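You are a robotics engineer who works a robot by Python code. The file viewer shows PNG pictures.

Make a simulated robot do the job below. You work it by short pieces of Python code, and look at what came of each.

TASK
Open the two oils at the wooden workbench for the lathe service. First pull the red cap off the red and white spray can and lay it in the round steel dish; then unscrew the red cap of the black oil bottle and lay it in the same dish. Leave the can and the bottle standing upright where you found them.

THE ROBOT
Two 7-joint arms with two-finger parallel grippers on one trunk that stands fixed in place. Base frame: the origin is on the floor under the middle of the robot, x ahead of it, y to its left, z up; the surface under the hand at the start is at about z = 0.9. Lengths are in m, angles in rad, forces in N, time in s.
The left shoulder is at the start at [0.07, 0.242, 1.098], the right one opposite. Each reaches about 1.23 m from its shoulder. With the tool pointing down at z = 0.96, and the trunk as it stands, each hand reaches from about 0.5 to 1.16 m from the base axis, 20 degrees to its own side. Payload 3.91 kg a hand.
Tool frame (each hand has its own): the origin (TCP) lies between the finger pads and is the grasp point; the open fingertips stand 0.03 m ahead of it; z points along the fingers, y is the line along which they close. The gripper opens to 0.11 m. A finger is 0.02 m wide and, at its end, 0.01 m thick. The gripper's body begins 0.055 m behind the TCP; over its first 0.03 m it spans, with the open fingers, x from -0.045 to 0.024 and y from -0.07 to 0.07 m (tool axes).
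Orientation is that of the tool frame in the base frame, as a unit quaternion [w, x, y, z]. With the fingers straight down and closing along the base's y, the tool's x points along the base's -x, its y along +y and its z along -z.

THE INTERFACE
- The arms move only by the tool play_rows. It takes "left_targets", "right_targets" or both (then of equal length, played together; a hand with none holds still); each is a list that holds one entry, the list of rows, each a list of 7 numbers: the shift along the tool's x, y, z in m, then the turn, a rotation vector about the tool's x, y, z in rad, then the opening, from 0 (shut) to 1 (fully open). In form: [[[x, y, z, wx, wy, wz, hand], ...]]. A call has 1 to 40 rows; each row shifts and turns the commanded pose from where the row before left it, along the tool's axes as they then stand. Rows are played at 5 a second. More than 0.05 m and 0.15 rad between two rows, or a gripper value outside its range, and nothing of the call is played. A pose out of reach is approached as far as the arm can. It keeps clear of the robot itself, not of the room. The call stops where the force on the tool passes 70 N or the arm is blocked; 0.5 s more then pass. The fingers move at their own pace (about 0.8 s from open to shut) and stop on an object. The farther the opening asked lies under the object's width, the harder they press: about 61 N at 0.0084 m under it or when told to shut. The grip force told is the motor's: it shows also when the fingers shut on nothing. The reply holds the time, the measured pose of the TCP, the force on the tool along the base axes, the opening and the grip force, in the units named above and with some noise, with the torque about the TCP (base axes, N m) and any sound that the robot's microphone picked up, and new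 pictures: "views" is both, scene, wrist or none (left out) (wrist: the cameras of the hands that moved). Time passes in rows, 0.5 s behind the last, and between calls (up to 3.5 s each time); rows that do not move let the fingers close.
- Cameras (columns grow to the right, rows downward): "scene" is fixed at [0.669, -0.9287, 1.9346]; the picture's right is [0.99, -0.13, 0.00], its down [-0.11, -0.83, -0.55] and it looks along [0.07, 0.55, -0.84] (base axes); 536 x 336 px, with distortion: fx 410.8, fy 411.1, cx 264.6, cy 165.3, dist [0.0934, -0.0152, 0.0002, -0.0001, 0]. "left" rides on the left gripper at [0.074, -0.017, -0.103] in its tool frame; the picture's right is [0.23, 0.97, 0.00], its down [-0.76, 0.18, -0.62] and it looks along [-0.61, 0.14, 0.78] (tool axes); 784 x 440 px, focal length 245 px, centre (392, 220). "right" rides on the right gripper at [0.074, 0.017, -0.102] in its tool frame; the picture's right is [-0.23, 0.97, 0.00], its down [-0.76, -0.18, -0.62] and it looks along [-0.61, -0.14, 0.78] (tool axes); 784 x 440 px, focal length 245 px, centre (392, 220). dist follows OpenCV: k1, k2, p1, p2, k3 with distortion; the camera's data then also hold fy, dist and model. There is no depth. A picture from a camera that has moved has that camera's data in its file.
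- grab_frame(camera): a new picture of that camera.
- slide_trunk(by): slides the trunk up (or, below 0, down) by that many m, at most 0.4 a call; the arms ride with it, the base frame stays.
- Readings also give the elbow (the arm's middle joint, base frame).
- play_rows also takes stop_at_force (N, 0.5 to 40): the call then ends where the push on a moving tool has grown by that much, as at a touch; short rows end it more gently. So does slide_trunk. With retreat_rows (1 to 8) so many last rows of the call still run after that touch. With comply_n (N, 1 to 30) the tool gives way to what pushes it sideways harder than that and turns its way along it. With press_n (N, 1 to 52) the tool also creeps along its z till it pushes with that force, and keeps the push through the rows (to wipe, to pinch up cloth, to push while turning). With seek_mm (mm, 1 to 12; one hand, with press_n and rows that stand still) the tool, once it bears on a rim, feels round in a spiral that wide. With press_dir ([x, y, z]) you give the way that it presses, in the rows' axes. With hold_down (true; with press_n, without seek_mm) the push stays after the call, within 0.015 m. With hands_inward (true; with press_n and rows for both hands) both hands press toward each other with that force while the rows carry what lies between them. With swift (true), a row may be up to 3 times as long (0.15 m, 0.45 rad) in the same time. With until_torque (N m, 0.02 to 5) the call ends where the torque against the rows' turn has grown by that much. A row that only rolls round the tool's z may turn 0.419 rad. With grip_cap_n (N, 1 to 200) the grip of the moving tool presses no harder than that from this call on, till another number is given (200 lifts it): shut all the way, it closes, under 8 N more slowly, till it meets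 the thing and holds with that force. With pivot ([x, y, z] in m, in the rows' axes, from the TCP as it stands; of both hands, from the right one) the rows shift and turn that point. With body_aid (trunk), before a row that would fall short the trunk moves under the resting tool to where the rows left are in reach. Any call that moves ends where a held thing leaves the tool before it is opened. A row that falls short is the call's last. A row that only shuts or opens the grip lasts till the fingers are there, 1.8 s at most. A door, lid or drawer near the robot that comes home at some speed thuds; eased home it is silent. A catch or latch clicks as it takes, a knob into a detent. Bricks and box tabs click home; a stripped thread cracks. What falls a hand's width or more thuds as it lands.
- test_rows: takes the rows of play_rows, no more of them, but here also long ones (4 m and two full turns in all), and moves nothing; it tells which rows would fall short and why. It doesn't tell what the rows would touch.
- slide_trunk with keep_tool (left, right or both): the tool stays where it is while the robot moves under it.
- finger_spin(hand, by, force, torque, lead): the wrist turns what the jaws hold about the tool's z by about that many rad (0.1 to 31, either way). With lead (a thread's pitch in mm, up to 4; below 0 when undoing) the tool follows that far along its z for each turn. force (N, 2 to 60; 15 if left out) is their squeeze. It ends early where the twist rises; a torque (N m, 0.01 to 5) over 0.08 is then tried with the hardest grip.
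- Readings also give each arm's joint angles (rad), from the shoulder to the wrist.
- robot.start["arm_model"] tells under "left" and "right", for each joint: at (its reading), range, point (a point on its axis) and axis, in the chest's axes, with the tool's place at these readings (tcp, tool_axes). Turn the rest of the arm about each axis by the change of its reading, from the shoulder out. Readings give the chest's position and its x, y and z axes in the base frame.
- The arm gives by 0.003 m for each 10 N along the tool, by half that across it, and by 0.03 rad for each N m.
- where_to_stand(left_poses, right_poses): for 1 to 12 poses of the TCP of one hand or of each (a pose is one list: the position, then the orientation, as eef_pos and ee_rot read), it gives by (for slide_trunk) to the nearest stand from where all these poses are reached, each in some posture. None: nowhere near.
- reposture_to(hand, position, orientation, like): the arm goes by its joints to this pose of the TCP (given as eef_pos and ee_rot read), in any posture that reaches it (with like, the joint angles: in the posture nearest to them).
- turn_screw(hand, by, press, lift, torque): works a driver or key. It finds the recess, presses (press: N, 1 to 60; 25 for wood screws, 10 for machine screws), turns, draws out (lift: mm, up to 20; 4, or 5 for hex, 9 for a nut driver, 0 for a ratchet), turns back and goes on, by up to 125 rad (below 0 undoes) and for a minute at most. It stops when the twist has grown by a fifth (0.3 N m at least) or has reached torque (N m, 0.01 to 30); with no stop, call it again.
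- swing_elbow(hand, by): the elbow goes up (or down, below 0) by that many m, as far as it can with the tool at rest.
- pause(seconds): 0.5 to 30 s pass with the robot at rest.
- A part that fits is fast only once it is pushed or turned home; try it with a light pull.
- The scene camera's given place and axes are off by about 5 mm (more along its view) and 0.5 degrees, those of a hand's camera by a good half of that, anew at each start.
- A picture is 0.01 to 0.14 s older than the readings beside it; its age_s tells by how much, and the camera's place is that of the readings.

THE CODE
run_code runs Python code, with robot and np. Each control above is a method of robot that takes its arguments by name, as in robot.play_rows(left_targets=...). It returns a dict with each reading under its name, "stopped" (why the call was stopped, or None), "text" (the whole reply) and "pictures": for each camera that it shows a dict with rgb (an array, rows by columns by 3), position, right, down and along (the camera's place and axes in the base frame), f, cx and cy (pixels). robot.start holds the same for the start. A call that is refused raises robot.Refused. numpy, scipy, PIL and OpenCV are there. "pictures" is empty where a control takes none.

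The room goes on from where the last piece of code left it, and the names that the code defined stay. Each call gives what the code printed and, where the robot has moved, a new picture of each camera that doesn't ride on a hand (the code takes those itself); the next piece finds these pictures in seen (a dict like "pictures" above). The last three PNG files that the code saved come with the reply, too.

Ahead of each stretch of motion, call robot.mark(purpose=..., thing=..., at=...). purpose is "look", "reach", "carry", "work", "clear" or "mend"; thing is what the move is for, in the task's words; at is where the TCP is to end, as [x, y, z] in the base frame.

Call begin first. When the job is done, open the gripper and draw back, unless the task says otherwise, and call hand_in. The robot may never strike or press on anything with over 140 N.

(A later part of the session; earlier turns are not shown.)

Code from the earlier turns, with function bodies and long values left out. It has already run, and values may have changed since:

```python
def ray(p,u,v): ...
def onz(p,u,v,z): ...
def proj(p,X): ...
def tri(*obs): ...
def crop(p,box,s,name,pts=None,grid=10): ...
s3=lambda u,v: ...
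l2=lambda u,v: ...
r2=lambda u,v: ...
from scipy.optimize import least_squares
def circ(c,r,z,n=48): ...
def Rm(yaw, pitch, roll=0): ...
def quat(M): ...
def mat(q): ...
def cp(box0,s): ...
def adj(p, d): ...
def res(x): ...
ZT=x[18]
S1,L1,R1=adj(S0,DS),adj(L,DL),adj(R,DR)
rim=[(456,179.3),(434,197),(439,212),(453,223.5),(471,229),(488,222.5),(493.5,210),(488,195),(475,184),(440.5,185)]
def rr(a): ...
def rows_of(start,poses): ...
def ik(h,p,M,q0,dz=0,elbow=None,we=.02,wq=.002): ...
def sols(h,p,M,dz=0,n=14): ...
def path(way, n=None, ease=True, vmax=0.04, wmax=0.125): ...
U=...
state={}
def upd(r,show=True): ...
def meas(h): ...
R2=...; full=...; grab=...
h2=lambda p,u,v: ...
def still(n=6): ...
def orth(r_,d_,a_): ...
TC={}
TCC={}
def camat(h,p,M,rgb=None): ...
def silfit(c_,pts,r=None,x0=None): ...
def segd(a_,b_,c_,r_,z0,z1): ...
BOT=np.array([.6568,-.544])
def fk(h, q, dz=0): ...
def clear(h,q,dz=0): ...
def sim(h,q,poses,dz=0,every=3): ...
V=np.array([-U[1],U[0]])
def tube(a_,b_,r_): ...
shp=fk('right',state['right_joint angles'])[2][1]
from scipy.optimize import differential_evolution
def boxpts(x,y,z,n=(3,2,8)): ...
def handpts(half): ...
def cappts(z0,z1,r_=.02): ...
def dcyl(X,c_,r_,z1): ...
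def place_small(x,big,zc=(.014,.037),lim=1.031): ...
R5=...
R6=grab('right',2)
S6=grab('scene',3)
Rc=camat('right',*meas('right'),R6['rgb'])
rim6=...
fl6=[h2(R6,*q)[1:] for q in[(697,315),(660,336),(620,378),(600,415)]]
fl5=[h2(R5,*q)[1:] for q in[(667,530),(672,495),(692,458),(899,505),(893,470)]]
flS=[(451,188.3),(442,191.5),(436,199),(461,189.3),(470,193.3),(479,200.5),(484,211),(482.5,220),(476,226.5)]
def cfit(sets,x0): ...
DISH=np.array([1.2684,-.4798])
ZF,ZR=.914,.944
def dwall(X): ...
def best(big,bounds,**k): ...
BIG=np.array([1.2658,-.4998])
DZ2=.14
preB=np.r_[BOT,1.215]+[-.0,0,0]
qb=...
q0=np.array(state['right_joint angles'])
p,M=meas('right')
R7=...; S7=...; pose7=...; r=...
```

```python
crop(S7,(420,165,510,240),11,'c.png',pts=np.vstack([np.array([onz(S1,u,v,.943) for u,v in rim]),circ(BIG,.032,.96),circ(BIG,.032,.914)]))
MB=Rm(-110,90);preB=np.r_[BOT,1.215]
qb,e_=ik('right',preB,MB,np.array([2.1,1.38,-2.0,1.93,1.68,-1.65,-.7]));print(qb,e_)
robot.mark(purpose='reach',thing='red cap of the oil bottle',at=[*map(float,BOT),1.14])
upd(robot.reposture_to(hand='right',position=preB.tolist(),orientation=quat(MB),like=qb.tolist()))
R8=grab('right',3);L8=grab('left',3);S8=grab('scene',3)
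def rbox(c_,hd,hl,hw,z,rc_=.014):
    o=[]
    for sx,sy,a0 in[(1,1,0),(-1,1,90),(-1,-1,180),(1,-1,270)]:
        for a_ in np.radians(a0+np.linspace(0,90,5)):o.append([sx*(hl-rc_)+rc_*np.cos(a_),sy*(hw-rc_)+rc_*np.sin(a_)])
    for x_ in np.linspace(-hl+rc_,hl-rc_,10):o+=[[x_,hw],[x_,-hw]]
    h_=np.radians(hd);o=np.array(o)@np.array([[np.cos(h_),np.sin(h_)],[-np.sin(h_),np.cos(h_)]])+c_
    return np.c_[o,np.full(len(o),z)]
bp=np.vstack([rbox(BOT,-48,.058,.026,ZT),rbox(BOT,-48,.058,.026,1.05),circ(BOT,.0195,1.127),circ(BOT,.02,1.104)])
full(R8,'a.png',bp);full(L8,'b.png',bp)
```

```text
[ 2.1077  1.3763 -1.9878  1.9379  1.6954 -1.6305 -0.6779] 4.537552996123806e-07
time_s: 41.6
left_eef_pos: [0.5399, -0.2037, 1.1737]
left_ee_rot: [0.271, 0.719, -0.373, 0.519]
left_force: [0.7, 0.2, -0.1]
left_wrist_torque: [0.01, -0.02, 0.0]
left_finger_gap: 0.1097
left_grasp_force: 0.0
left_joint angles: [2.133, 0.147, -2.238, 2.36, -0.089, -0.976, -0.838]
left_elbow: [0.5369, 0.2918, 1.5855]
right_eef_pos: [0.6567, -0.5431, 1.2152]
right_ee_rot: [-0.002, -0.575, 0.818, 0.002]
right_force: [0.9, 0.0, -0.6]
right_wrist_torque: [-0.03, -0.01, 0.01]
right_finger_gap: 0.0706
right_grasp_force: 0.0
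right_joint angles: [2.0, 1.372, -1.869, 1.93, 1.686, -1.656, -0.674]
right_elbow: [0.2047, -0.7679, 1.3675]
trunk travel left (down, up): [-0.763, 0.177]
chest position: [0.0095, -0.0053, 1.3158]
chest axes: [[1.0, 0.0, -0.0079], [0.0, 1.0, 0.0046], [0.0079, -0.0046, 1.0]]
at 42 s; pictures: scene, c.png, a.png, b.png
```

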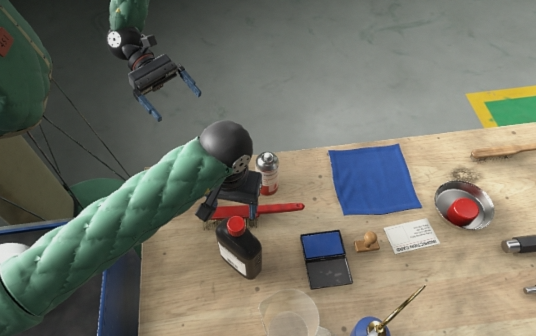

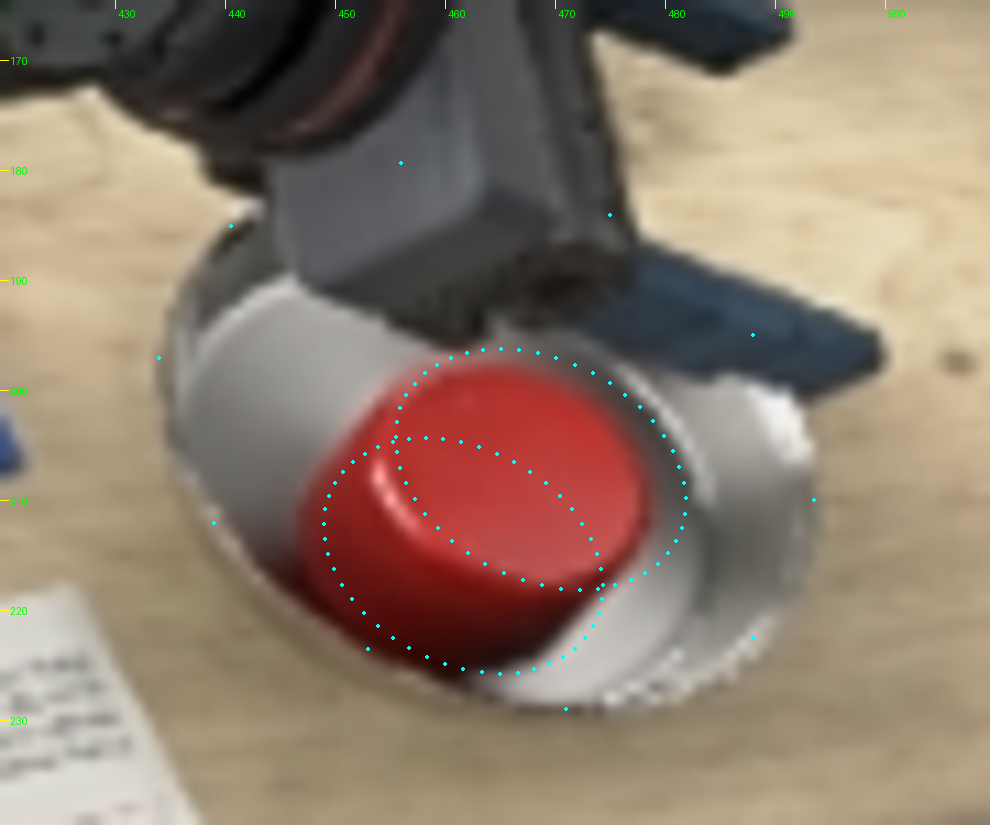

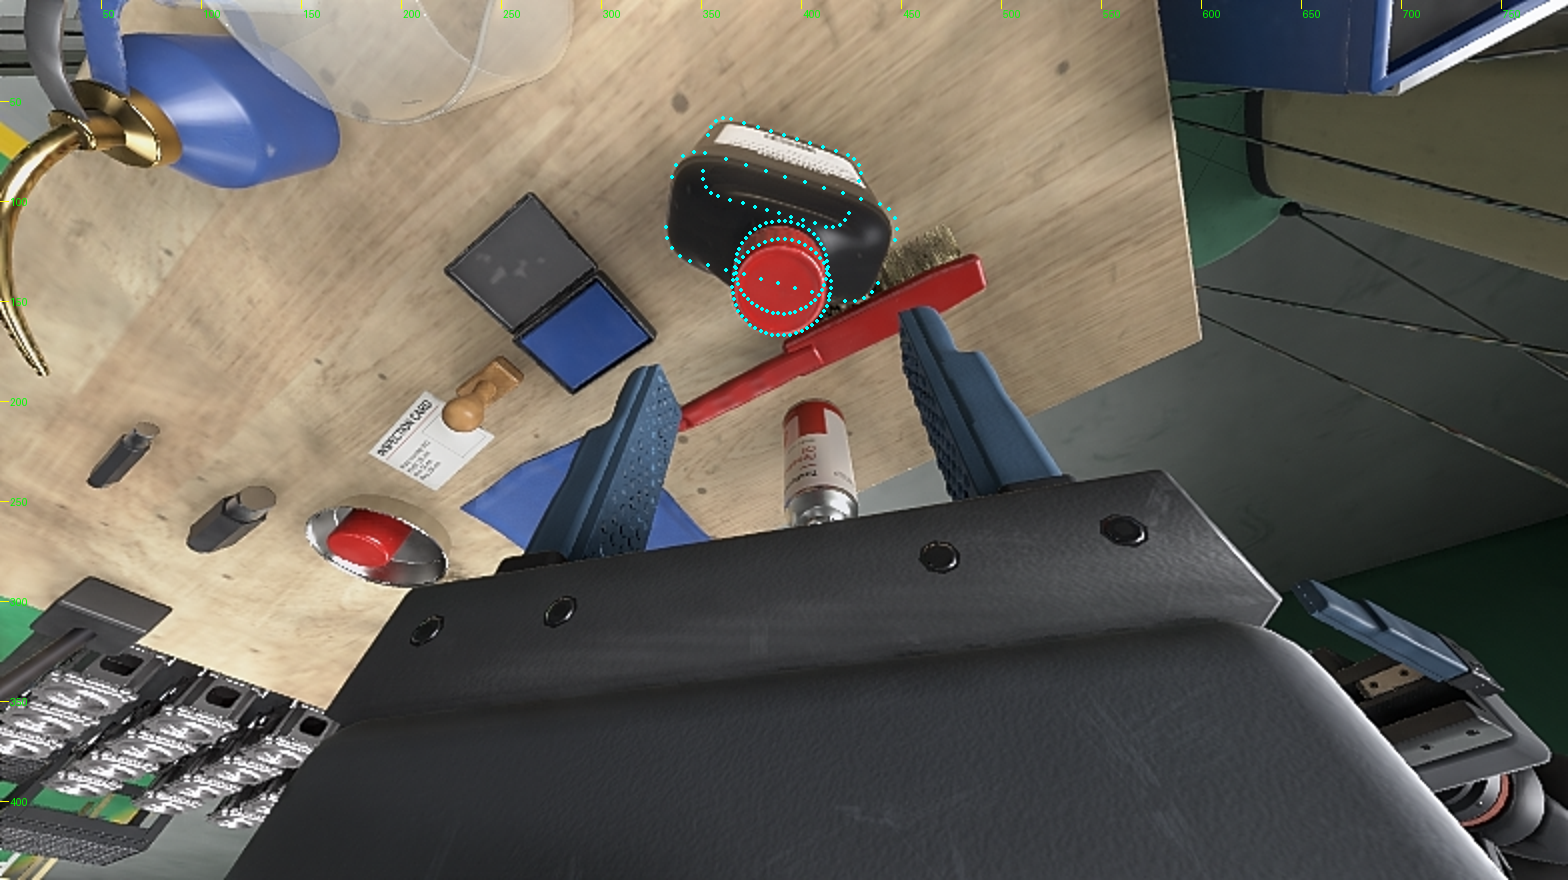

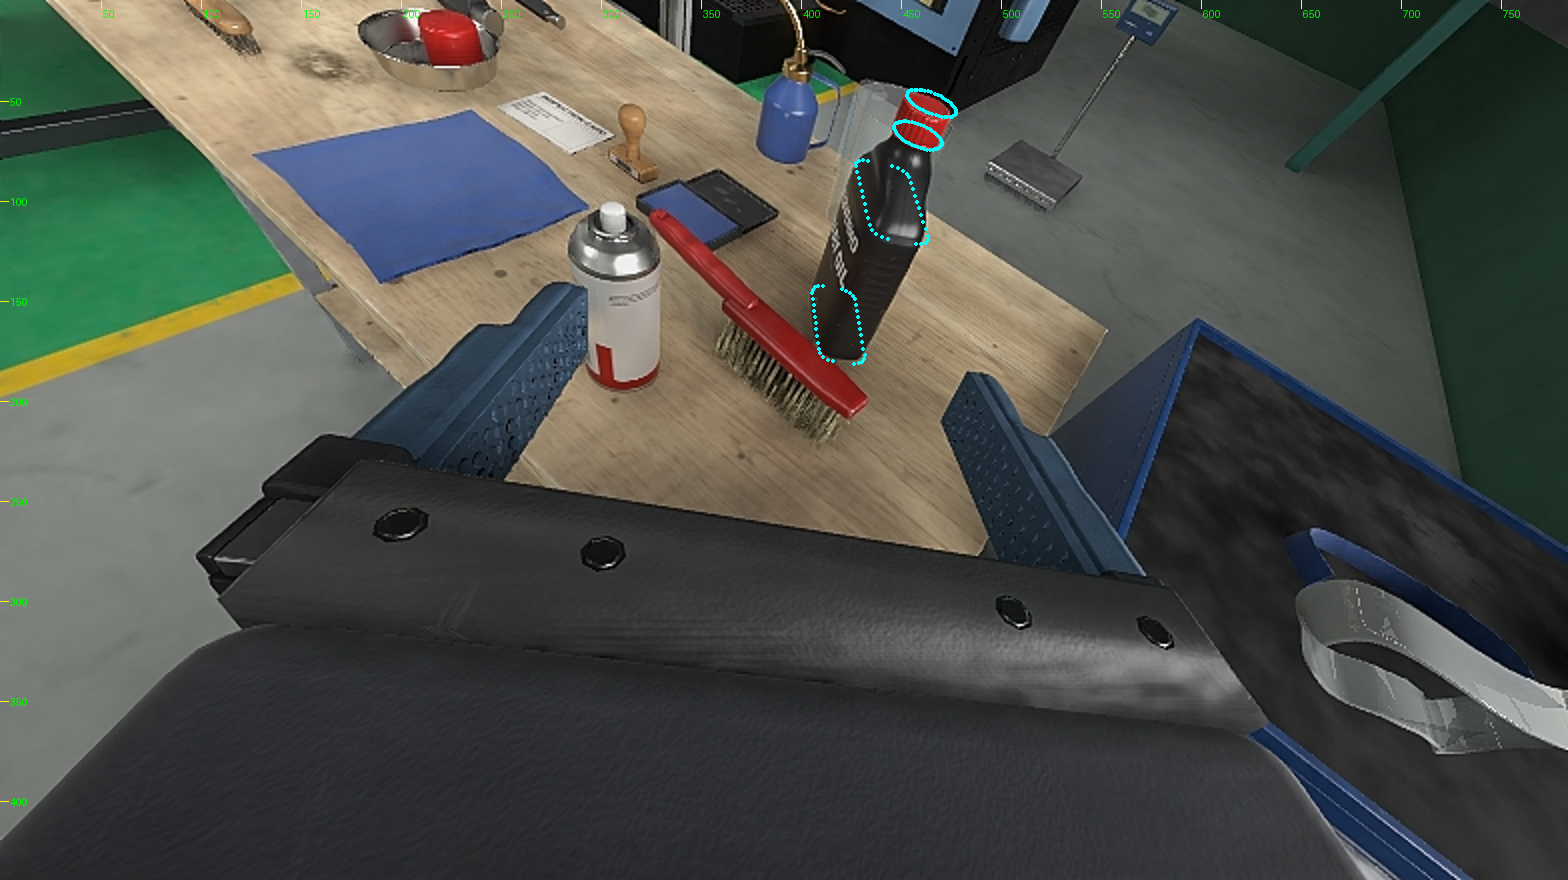

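```python
crop(R8,(325,50,460,180),8,'a.png')
for e1,e2,z in[((727,123),(850,159),.92),((715,137),(865,188),1.0)]:
    d=onz(*h2(R8,*e1),z)-onz(*h2(R8,*e2),z);print(np.degrees(np.arctan2(d[1],d[0])))
b11=cp((200,200),11)
for e1,e2,z in[((510,836),(228,602),.92),((496,706),(200,457),1.0)]:
    d=onz(S1,*b11(*e1),z)-onz(S1,*b11(*e2),z);print(np.degrees(np.arctan2(d[1],d[0])))
R2c=R2
print(tri(h2(R8,780,290),(S1,235.3,223.3),h2(L8,929,102)),tri(h2(R8,780,290),h2(L8,929,102)),onz(*h2(R8,780,290),1.126))
ML=Rm(-48,20);hd=ML[:2,2]/np.linalg.norm(ML[:2,2]);GL=np.r_[BOT-hd*.022,1.012]
preL=np.r_[GL[:2]-hd*.085,1.03]
pl=path([(*meas('left'),1),([.548,-.385,1.07],Rm(-50,20),.9),(preL,ML,.8),(GL,ML,.8)])
sim('left',state['left_joint angles'],pl,0,2)
print(robot.test_rows(left_targets=[rows_of(meas('left'),pl)])['text'])
```

```text
-47.31049703061251
-49.84552891491545
-47.42788892958829
-48.27132974483101
(array([ 0.6575, -0.5435,  1.1268]), [0.0006, 0.0007, 0.001]) (array([ 0.658 , -0.5438,  1.1266]), [0.0007, 0.0007]) [ 0.6574 -0.5438  1.126 ]
0 [ 0.54  -0.215  1.167] [ 2.12  0.12 -2.23  2.34 -0.07 -0.98 -0.84] [0.555 0.271 1.576] 0.0 [0.514 0.429 0.425]
2 [ 0.541 -0.269  1.135] [ 2.06 -0.   -2.21  2.24 -0.02 -1.04 -0.84] [0.569 0.204 1.548] 0.0 [0.459 0.389 0.383]
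4 [ 0.544 -0.329  1.1  ] [ 2.   -0.13 -2.2   2.12  0.04 -1.06 -0.85] [0.574 0.138 1.515] 0.0 [0.401 0.352 0.343]
6 [ 0.548 -0.389  1.068] [ 1.94 -0.24 -2.19  1.99  0.1  -1.06 -0.86] [0.572 0.08  1.481] 0.0 [0.346 0.324 0.313]
8 [ 0.574 -0.447  1.037] [ 1.88 -0.33 -2.21  1.81  0.13 -1.02 -0.87] [0.566 0.034 1.445] 0.0 [0.285 0.287 0.274]
10 [ 0.614 -0.501  1.018] [ 1.81 -0.38 -2.21  1.62  0.14 -0.92 -0.92] [0.562 0.008 1.407] 0.0 [0.219 0.246 0.234]
12 [ 0.642 -0.528  1.012] [ 1.74 -0.38 -2.18  1.51  0.14 -0.86 -1.01] [0.567 0.007 1.372] 0.0 [0.18  0.219 0.209]
every row is in reach
at 42 s; pictures: scene, a.png
```

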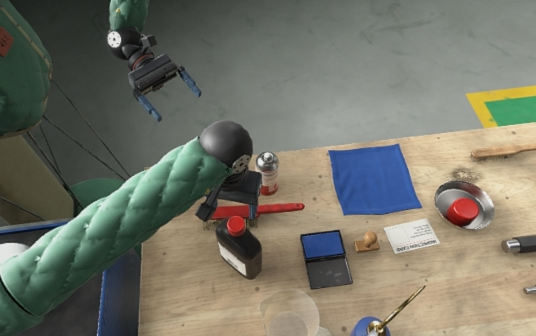

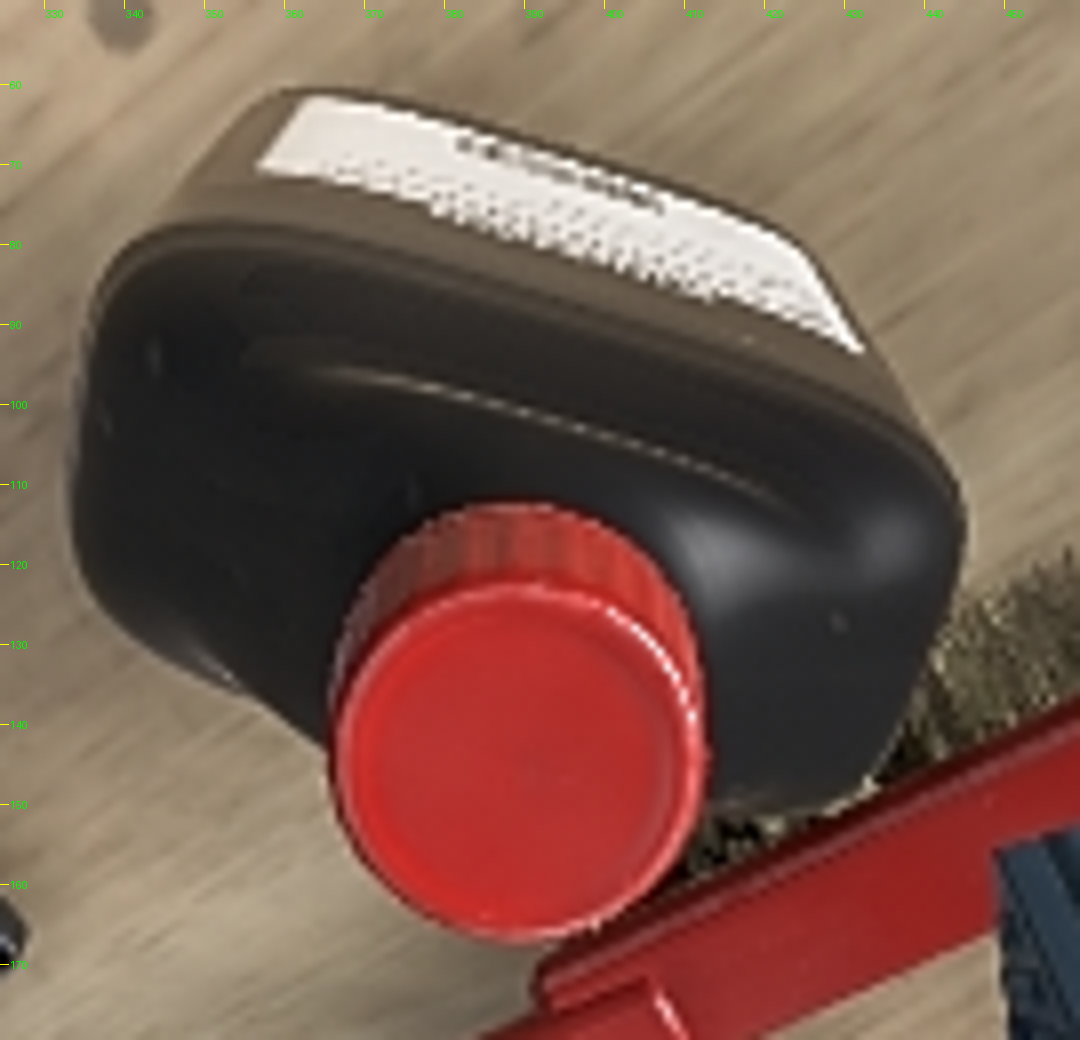

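```python
BOT=np.array([.6574,-.5438])
GL=np.r_[BOT-hd*.024,1.014];preL=np.r_[GL[:2]-hd*.085,1.032]
pl=path([(*meas('left'),1),([.548,-.385,1.07],Rm(-50,20),.9),(preL,ML,.82),(np.r_[GL[:2]-hd*.045,1.02],ML,.82),(GL,ML,.82)],n=16)
GB=np.r_[BOT,1.142];p,M=meas('right')
pr=path([(p,M,.645),(GB,MB,.55)],n=16)
robot.mark(purpose='reach',thing='oil bottle and its red cap',at=GB.tolist())
upd(robot.play_rows(left_targets=[rows_of(meas('left'),pl)],right_targets=[rows_of((p,M),pr)]))
print(GL,GB)
R9=grab('right',3);L9=grab('left',3)
R9=camat('right',*meas('right'),R9['rgb']);L9=camat('left',*meas('left'),L9['rgb'])
bp=np.vstack([rbox(BOT,-48,.056,.0255,ZT),rbox(BOT,-48,.056,.0255,1.0),circ(BOT,.0185,1.127),circ(BOT,.0195,1.104)])
full(R9,'a.png',bp);full(L9,'b.png',bp)
```

```text
time_s: 45.2
left_eef_pos: [0.6391, -0.526, 1.0122]
left_ee_rot: [0.236, 0.748, -0.334, 0.522]
left_force: [-0.1, -1.2, -0.6]
left_wrist_torque: [0.01, -0.01, -0.01]
left_finger_gap: 0.0897
left_grasp_force: 0.1
left_joint angles: [1.534, -0.262, -1.986, 1.534, 0.098, -0.895, -1.311]
left_elbow: [0.5848, 0.0698, 1.2851]
right_eef_pos: [0.6583, -0.5447, 1.1426]
right_ee_rot: [0.0, -0.574, 0.819, -0.001]
right_force: [0.0, 0.4, 0.1]
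right_wrist_torque: [-0.01, 0.01, -0.02]
right_finger_gap: 0.0618
right_grasp_force: 0.1
right_joint angles: [1.962, 1.377, -1.963, 1.95, 1.625, -1.531, -0.668]
right_elbow: [0.203, -0.7663, 1.356]
left joints allow a turn about the tool's z of: [0.524, -2.269]
right joints allow a turn about the tool's z of: [3.665, -2.269]
trunk travel left (down, up): [-0.763, 0.177]
chest position: [0.0123, -0.0098, 1.3173]
chest axes: [[1.0, 0.0002, -0.0084], [-0.0001, 1.0, 0.0068], [0.0084, -0.0068, 0.9999]]
[ 0.6413 -0.526   1.014 ] [ 0.6574 -0.5438  1.142 ]
at 45 s; pictures: scene, a.png, b.png
```

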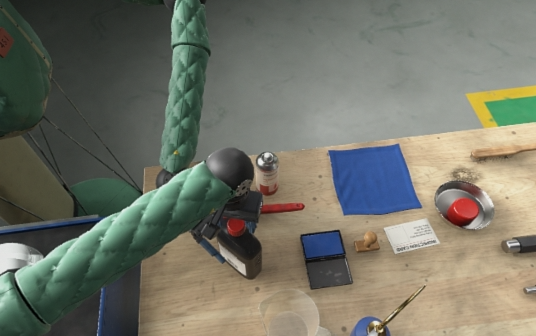

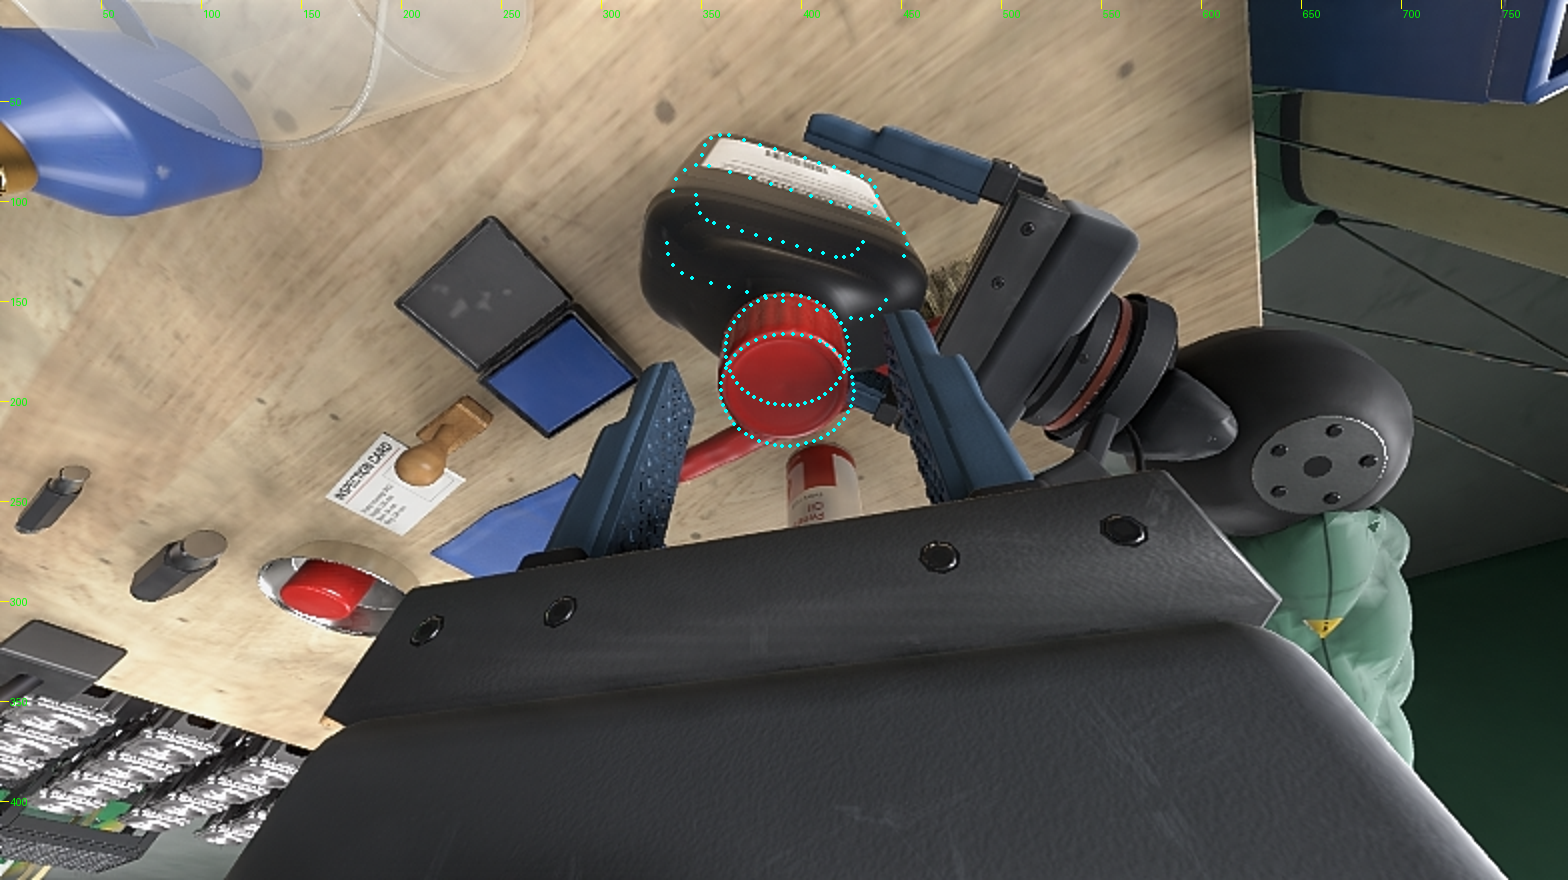

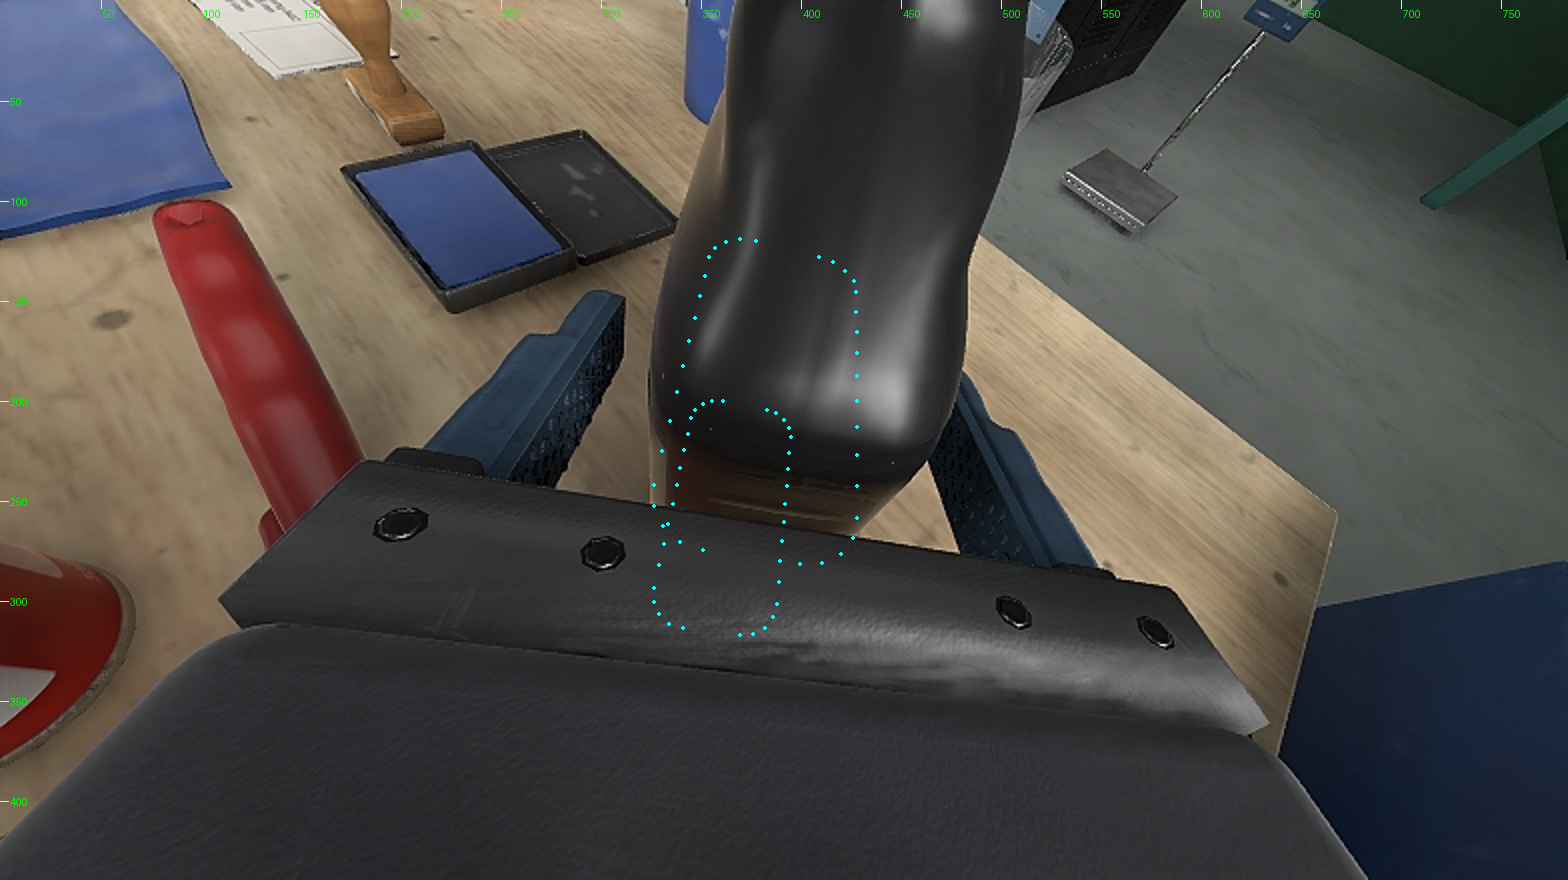

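```python
robot.mark(purpose='reach',thing='oil bottle',at=GL.tolist())
rl=[[0,-.0012,.001,0,0,0,.68]]+[[0,0,0,0,0,0,g] for g in(.55,.45,.3,.3,.3)]
upd(robot.play_rows(left_targets=[rl],grip_cap_n=40))
R9=grab('right',3);L9=grab('left',3)
R9=camat('right',*meas('right'),R9['rgb'])
crop(R9,(320,120,480,250),7,'a.png');full(R9,'b.png')
```

```text
time_s: 47.4
left_eef_pos: [0.6403, -0.5248, 1.0117]
left_ee_rot: [0.234, 0.748, -0.335, 0.523]
left_force: [2.0, -0.7, -0.7]
left_mean force: [1.33, -0.35, -0.01]
left_wrist_torque: [-0.04, -0.04, 0.07]
left_finger_gap: 0.0573
left_grasp_force: 37.5
left_joint angles: [1.536, -0.264, -1.988, 1.531, 0.098, -0.894, -1.312]
left_elbow: [0.5823, 0.0681, 1.2848]
right_eef_pos: [0.6565, -0.5442, 1.142]
right_ee_rot: [0.0, -0.574, 0.819, -0.001]
right_force: [0.6, 0.1, -1.1]
right_mean force: [0.0, -0.14, -0.15]
right_wrist_torque: [0.01, 0.02, -0.01]
right_finger_gap: 0.0618
right_grasp_force: 0.2
right_joint angles: [1.962, 1.379, -1.963, 1.95, 1.625, -1.532, -0.668]
right_elbow: [0.2036, -0.7657, 1.3525]
left joints allow a turn about the tool's z of: [0.524, -2.269]
trunk travel left (down, up): [-0.763, 0.177]
chest position: [0.0109, -0.0093, 1.3174]
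chest axes: [[1.0, 0.0001, -0.0087], [0.0, 1.0, 0.0068], [0.0087, -0.0068, 0.9999]]
at 47 s; pictures: scene, a.png, b.png
```

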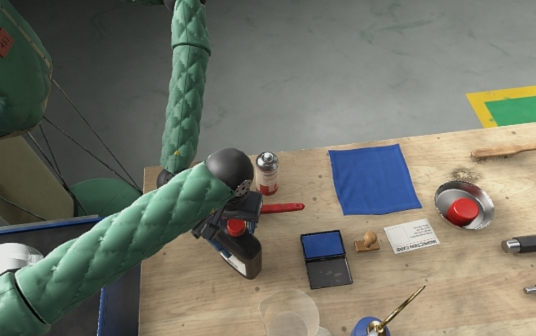

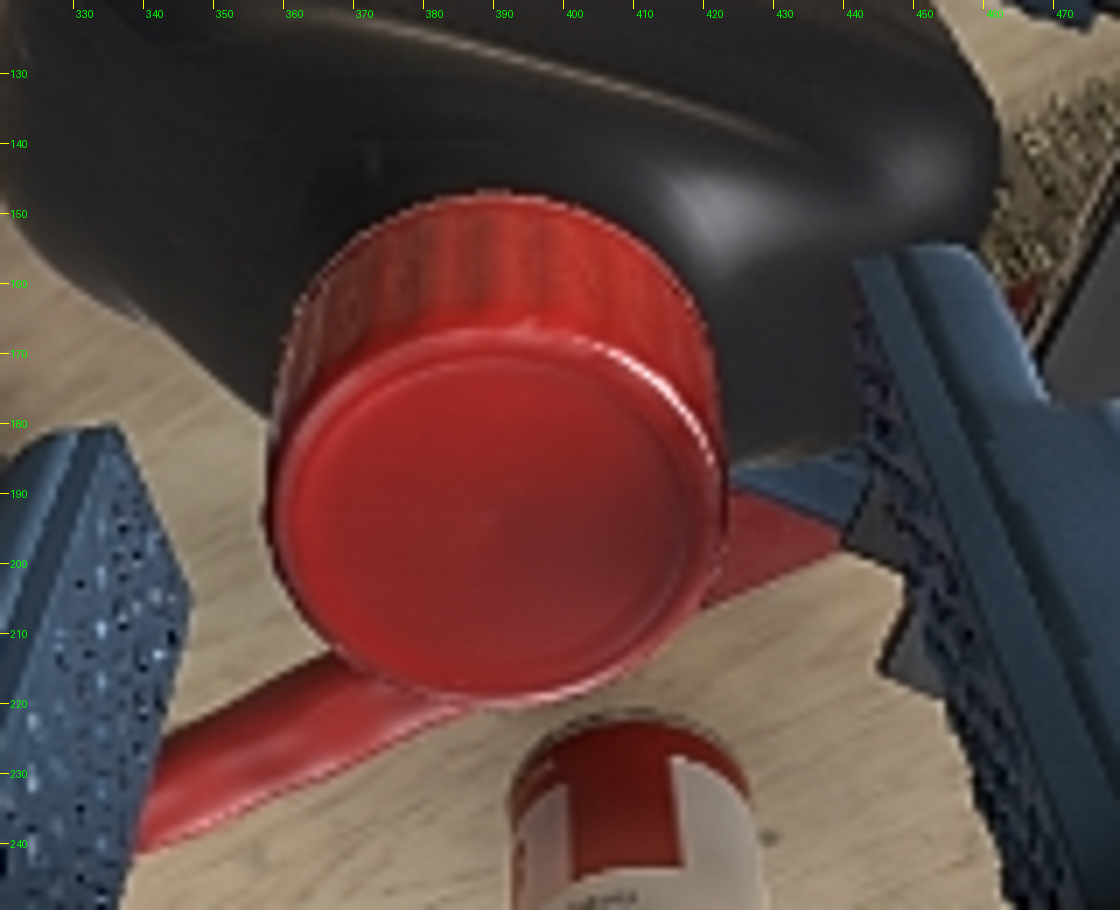

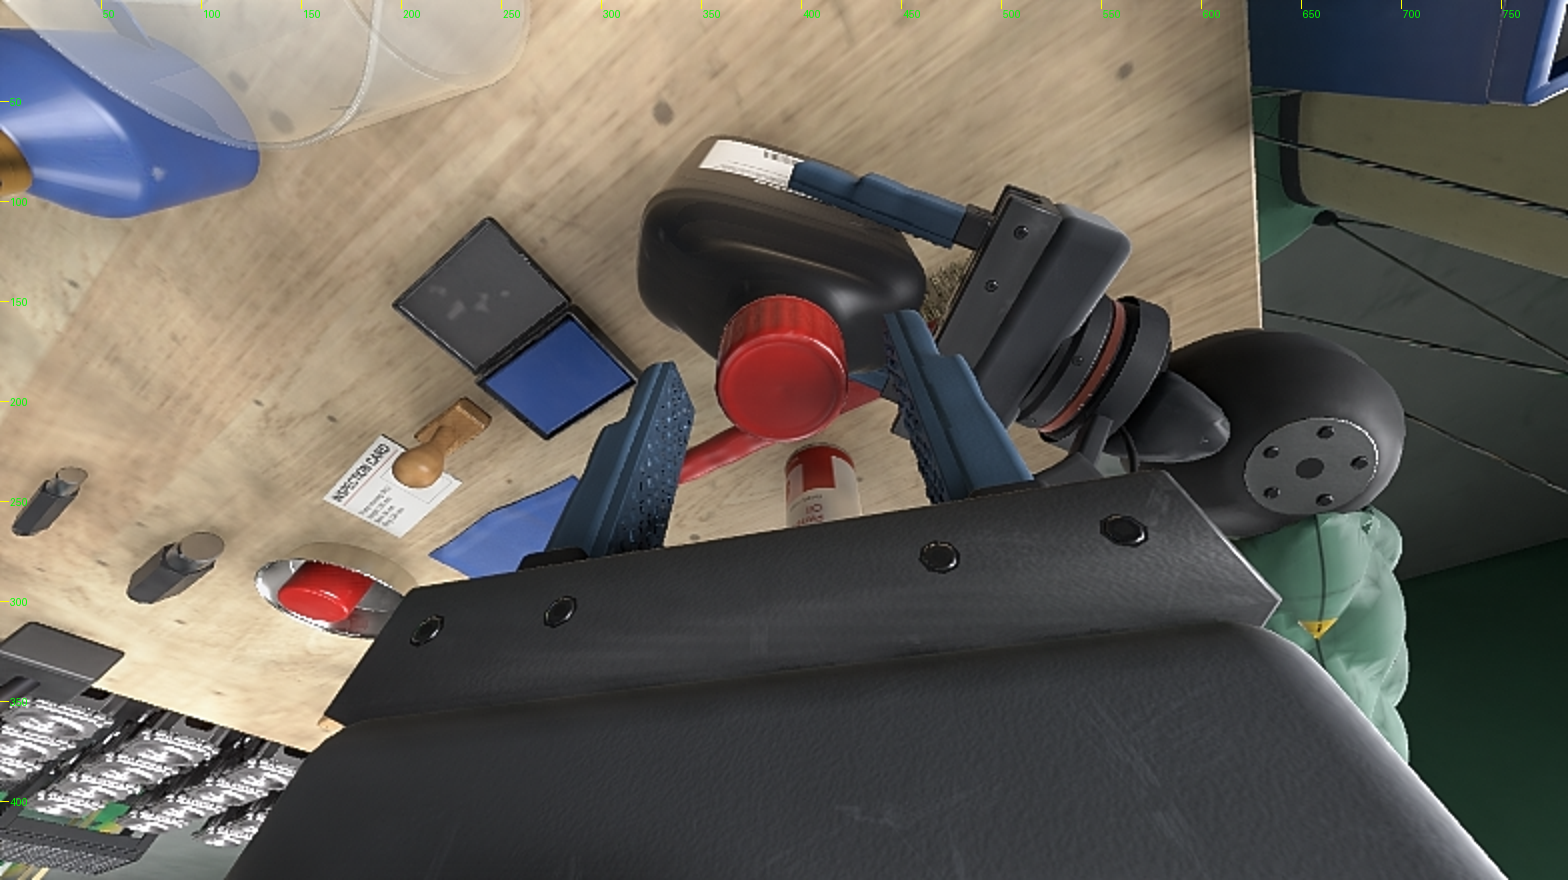

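```python
a7=cp((320,120),7);p,M=meas('right')
for z in(1.124,1.126,1.128):
    X=onz(R9,*a7(496,520),z);print(z,X,M.T@(X-p),np.linalg.norm(onz(R9,*a7(266,520),z)-onz(R9,*a7(728,515),z)))
tips=[a7(118,427),a7(194,598),a7(853,258),a7(874,460)]
c_=adj(TC['right'],TCC['right']);print(np.array([onz(c_,*q,.03) for q in tips]))
```

```text
1.124 [ 0.6567 -0.5445  1.124 ] [ 0.0002 -0.0002  0.018 ] 0.03725451340863893
1.126 [ 0.656  -0.5455  1.126 ] [0.0014 0.0001 0.016 ] 0.03661965208330298
1.128 [ 0.6552 -0.5466  1.128 ] [0.0027 0.0004 0.014 ] 0.03598479075796703
[[ 0.0093 -0.0313  0.03  ]
 [-0.0091 -0.0311  0.03  ]
 [ 0.0102  0.0315  0.03  ]
 [-0.0088  0.0313  0.03  ]]
at 47 s; pictures: none, as the robot has not moved
```

```python
robot.mark(purpose='work',thing='red cap of the oil bottle',at=[*map(float,BOT),1.148])
r=upd(robot.finger_spin(hand='right',by=-7.0,force=40,torque=2.5,lead=-3))
R10=grab('right',3);S10=grab('scene',3)
crop(R10,(320,120,480,250),7,'a.png');full(R10,'b.png')
```

```text
time_s: 61.3
left_eef_pos: [0.6398, -0.5248, 1.0117]
left_ee_rot: [0.235, 0.748, -0.335, 0.523]
left_force: [0.4, -0.6, -0.2]
left_wrist_torque: [0.0, 0.0, 0.03]
left_finger_gap: 0.0573
left_grasp_force: 37.4
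left_joint angles: [1.536, -0.264, -1.988, 1.532, 0.099, -0.894, -1.312]
left_elbow: [0.5823, 0.0681, 1.2848]
right_eef_pos: [0.6573, -0.5438, 1.1493]
right_ee_rot: [-0.005, 1.0, -0.003, 0.001]
right_force: [-0.1, -1.3, -0.6]
right_wrist_torque: [-0.02, -0.02, 0.0]
right_finger_gap: 0.0387
right_grasp_force: 35.8
right_joint angles: [1.532, 1.393, -1.464, 1.948, 1.587, -1.627, -2.578]
right_elbow: [0.202, -0.7661, 1.3166]
trunk travel left (down, up): [-0.763, 0.177]
chest position: [0.0106, -0.0094, 1.3174]
chest axes: [[1.0, 0.0, -0.0085], [0.0, 1.0, 0.0069], [0.0085, -0.0069, 0.9999]]
fingers rolled: -5.061
strokes: 3
stopped: it has come off its thread and is still held
at 61 s; pictures: scene, a.png, b.png
```

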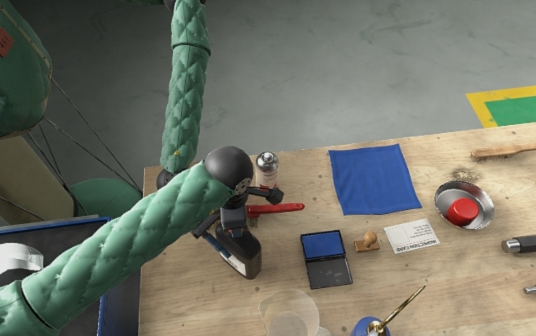

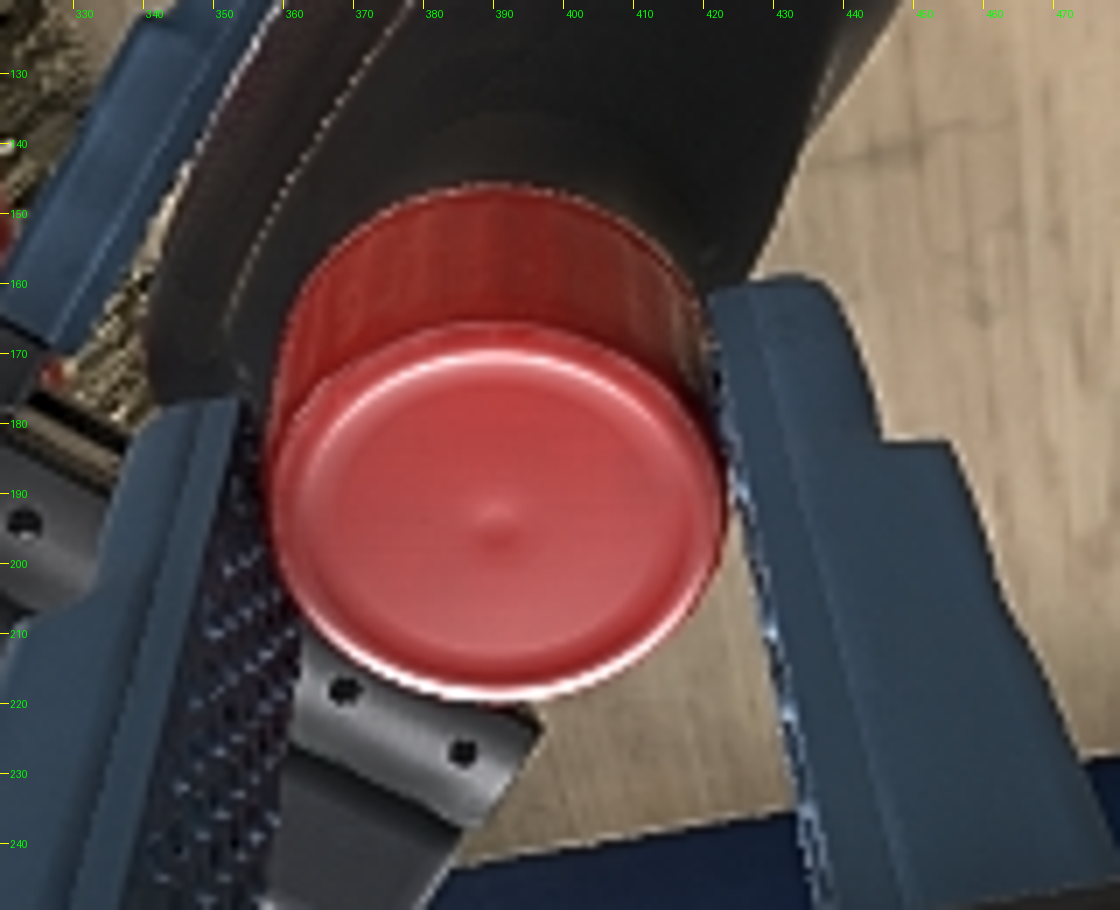

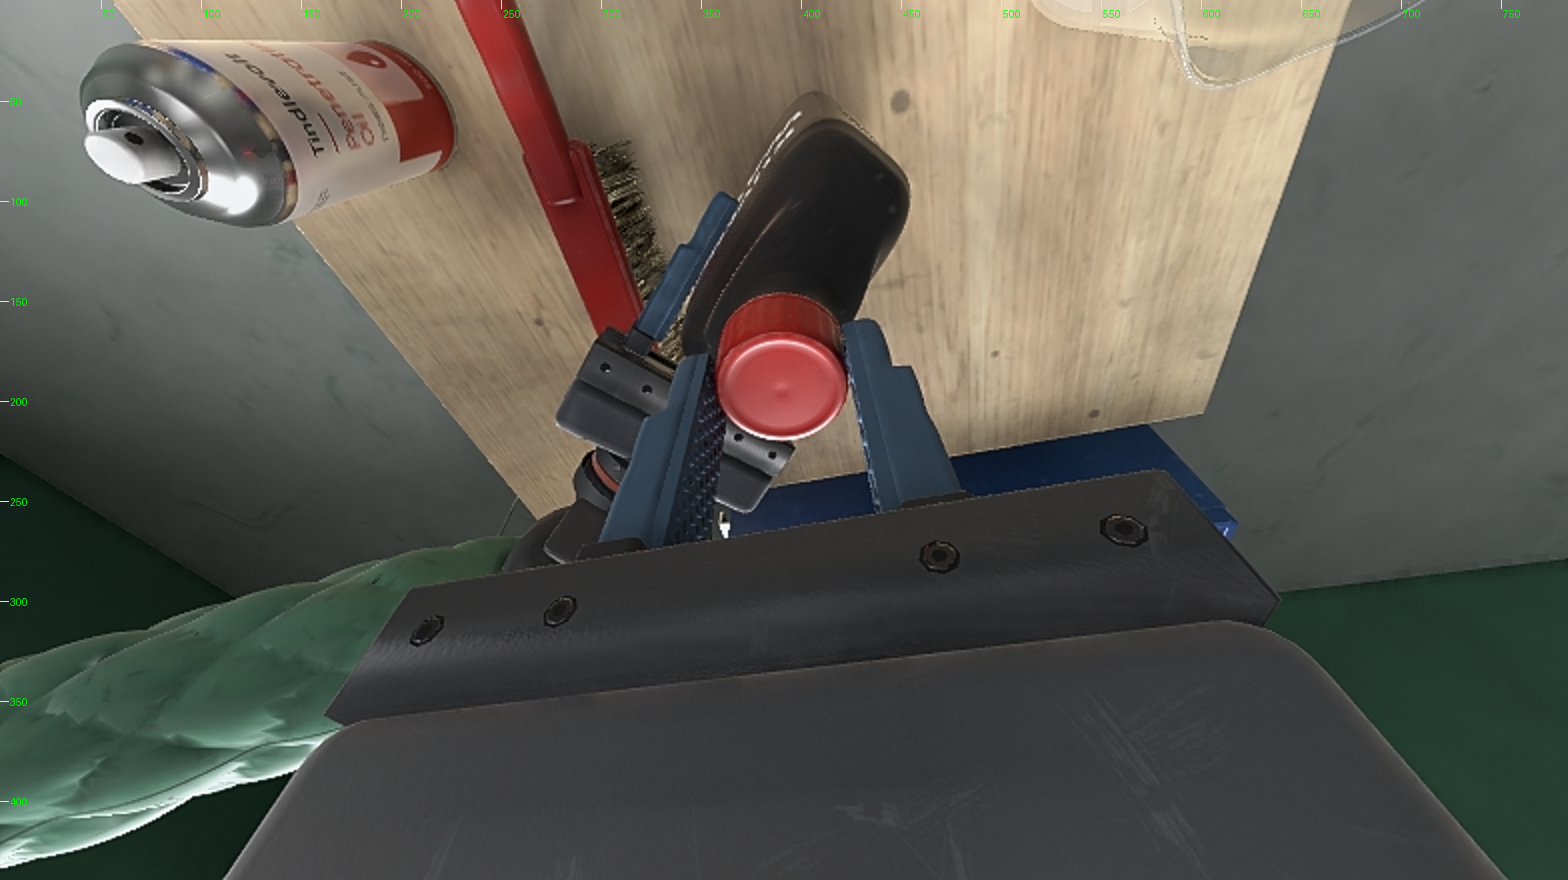

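```python
S11=grab('scene',8)
crop(S11,(420,165,510,240),11,'c.png');crop(R7,(330,190,480,285),8,'a.png')
Rc=camat('right',*pose7,R7['rgb'])
rim7=[h2(R7,*q)[1:] for q in[(679,535),(686,488),(720,438),(765,407),(812,397),(860,405),(900,430),(935,490)]]
fl7=[h2(R7,*q)[1:] for q in[(716,530),(724,495),(755,455),(812,434),(865,445),(897,472),(911,503)]]
bg7=[h2(R7,*q)[1:] for q in[(778,520),(782,492),(806,464),(840,454),(873,465),(895,500)]]
def c2(c_,ps,z):
    Q=np.array([onz(c_,u,v,z) for u,v in ps]);f=least_squares(lambda a_:np.hypot(Q[:,0]-a_[0],Q[:,1]-a_[1])-a_[2],[*Q[:,:2].mean(0),.05]);return f.x
for c_ in(R7,Rc):print(c2(c_,rim7,.944),c2(c_,fl7,.914),c2(c_,bg7,.957))
```

```text
[ 1.2751 -0.4831  0.0733] [ 1.2758 -0.4836  0.0617] [ 1.2662 -0.501   0.0312]
[ 1.2747 -0.4816  0.0732] [ 1.2755 -0.4821  0.0616] [ 1.2659 -0.4995  0.0311]
at 61 s; pictures: c.png, a.png
```

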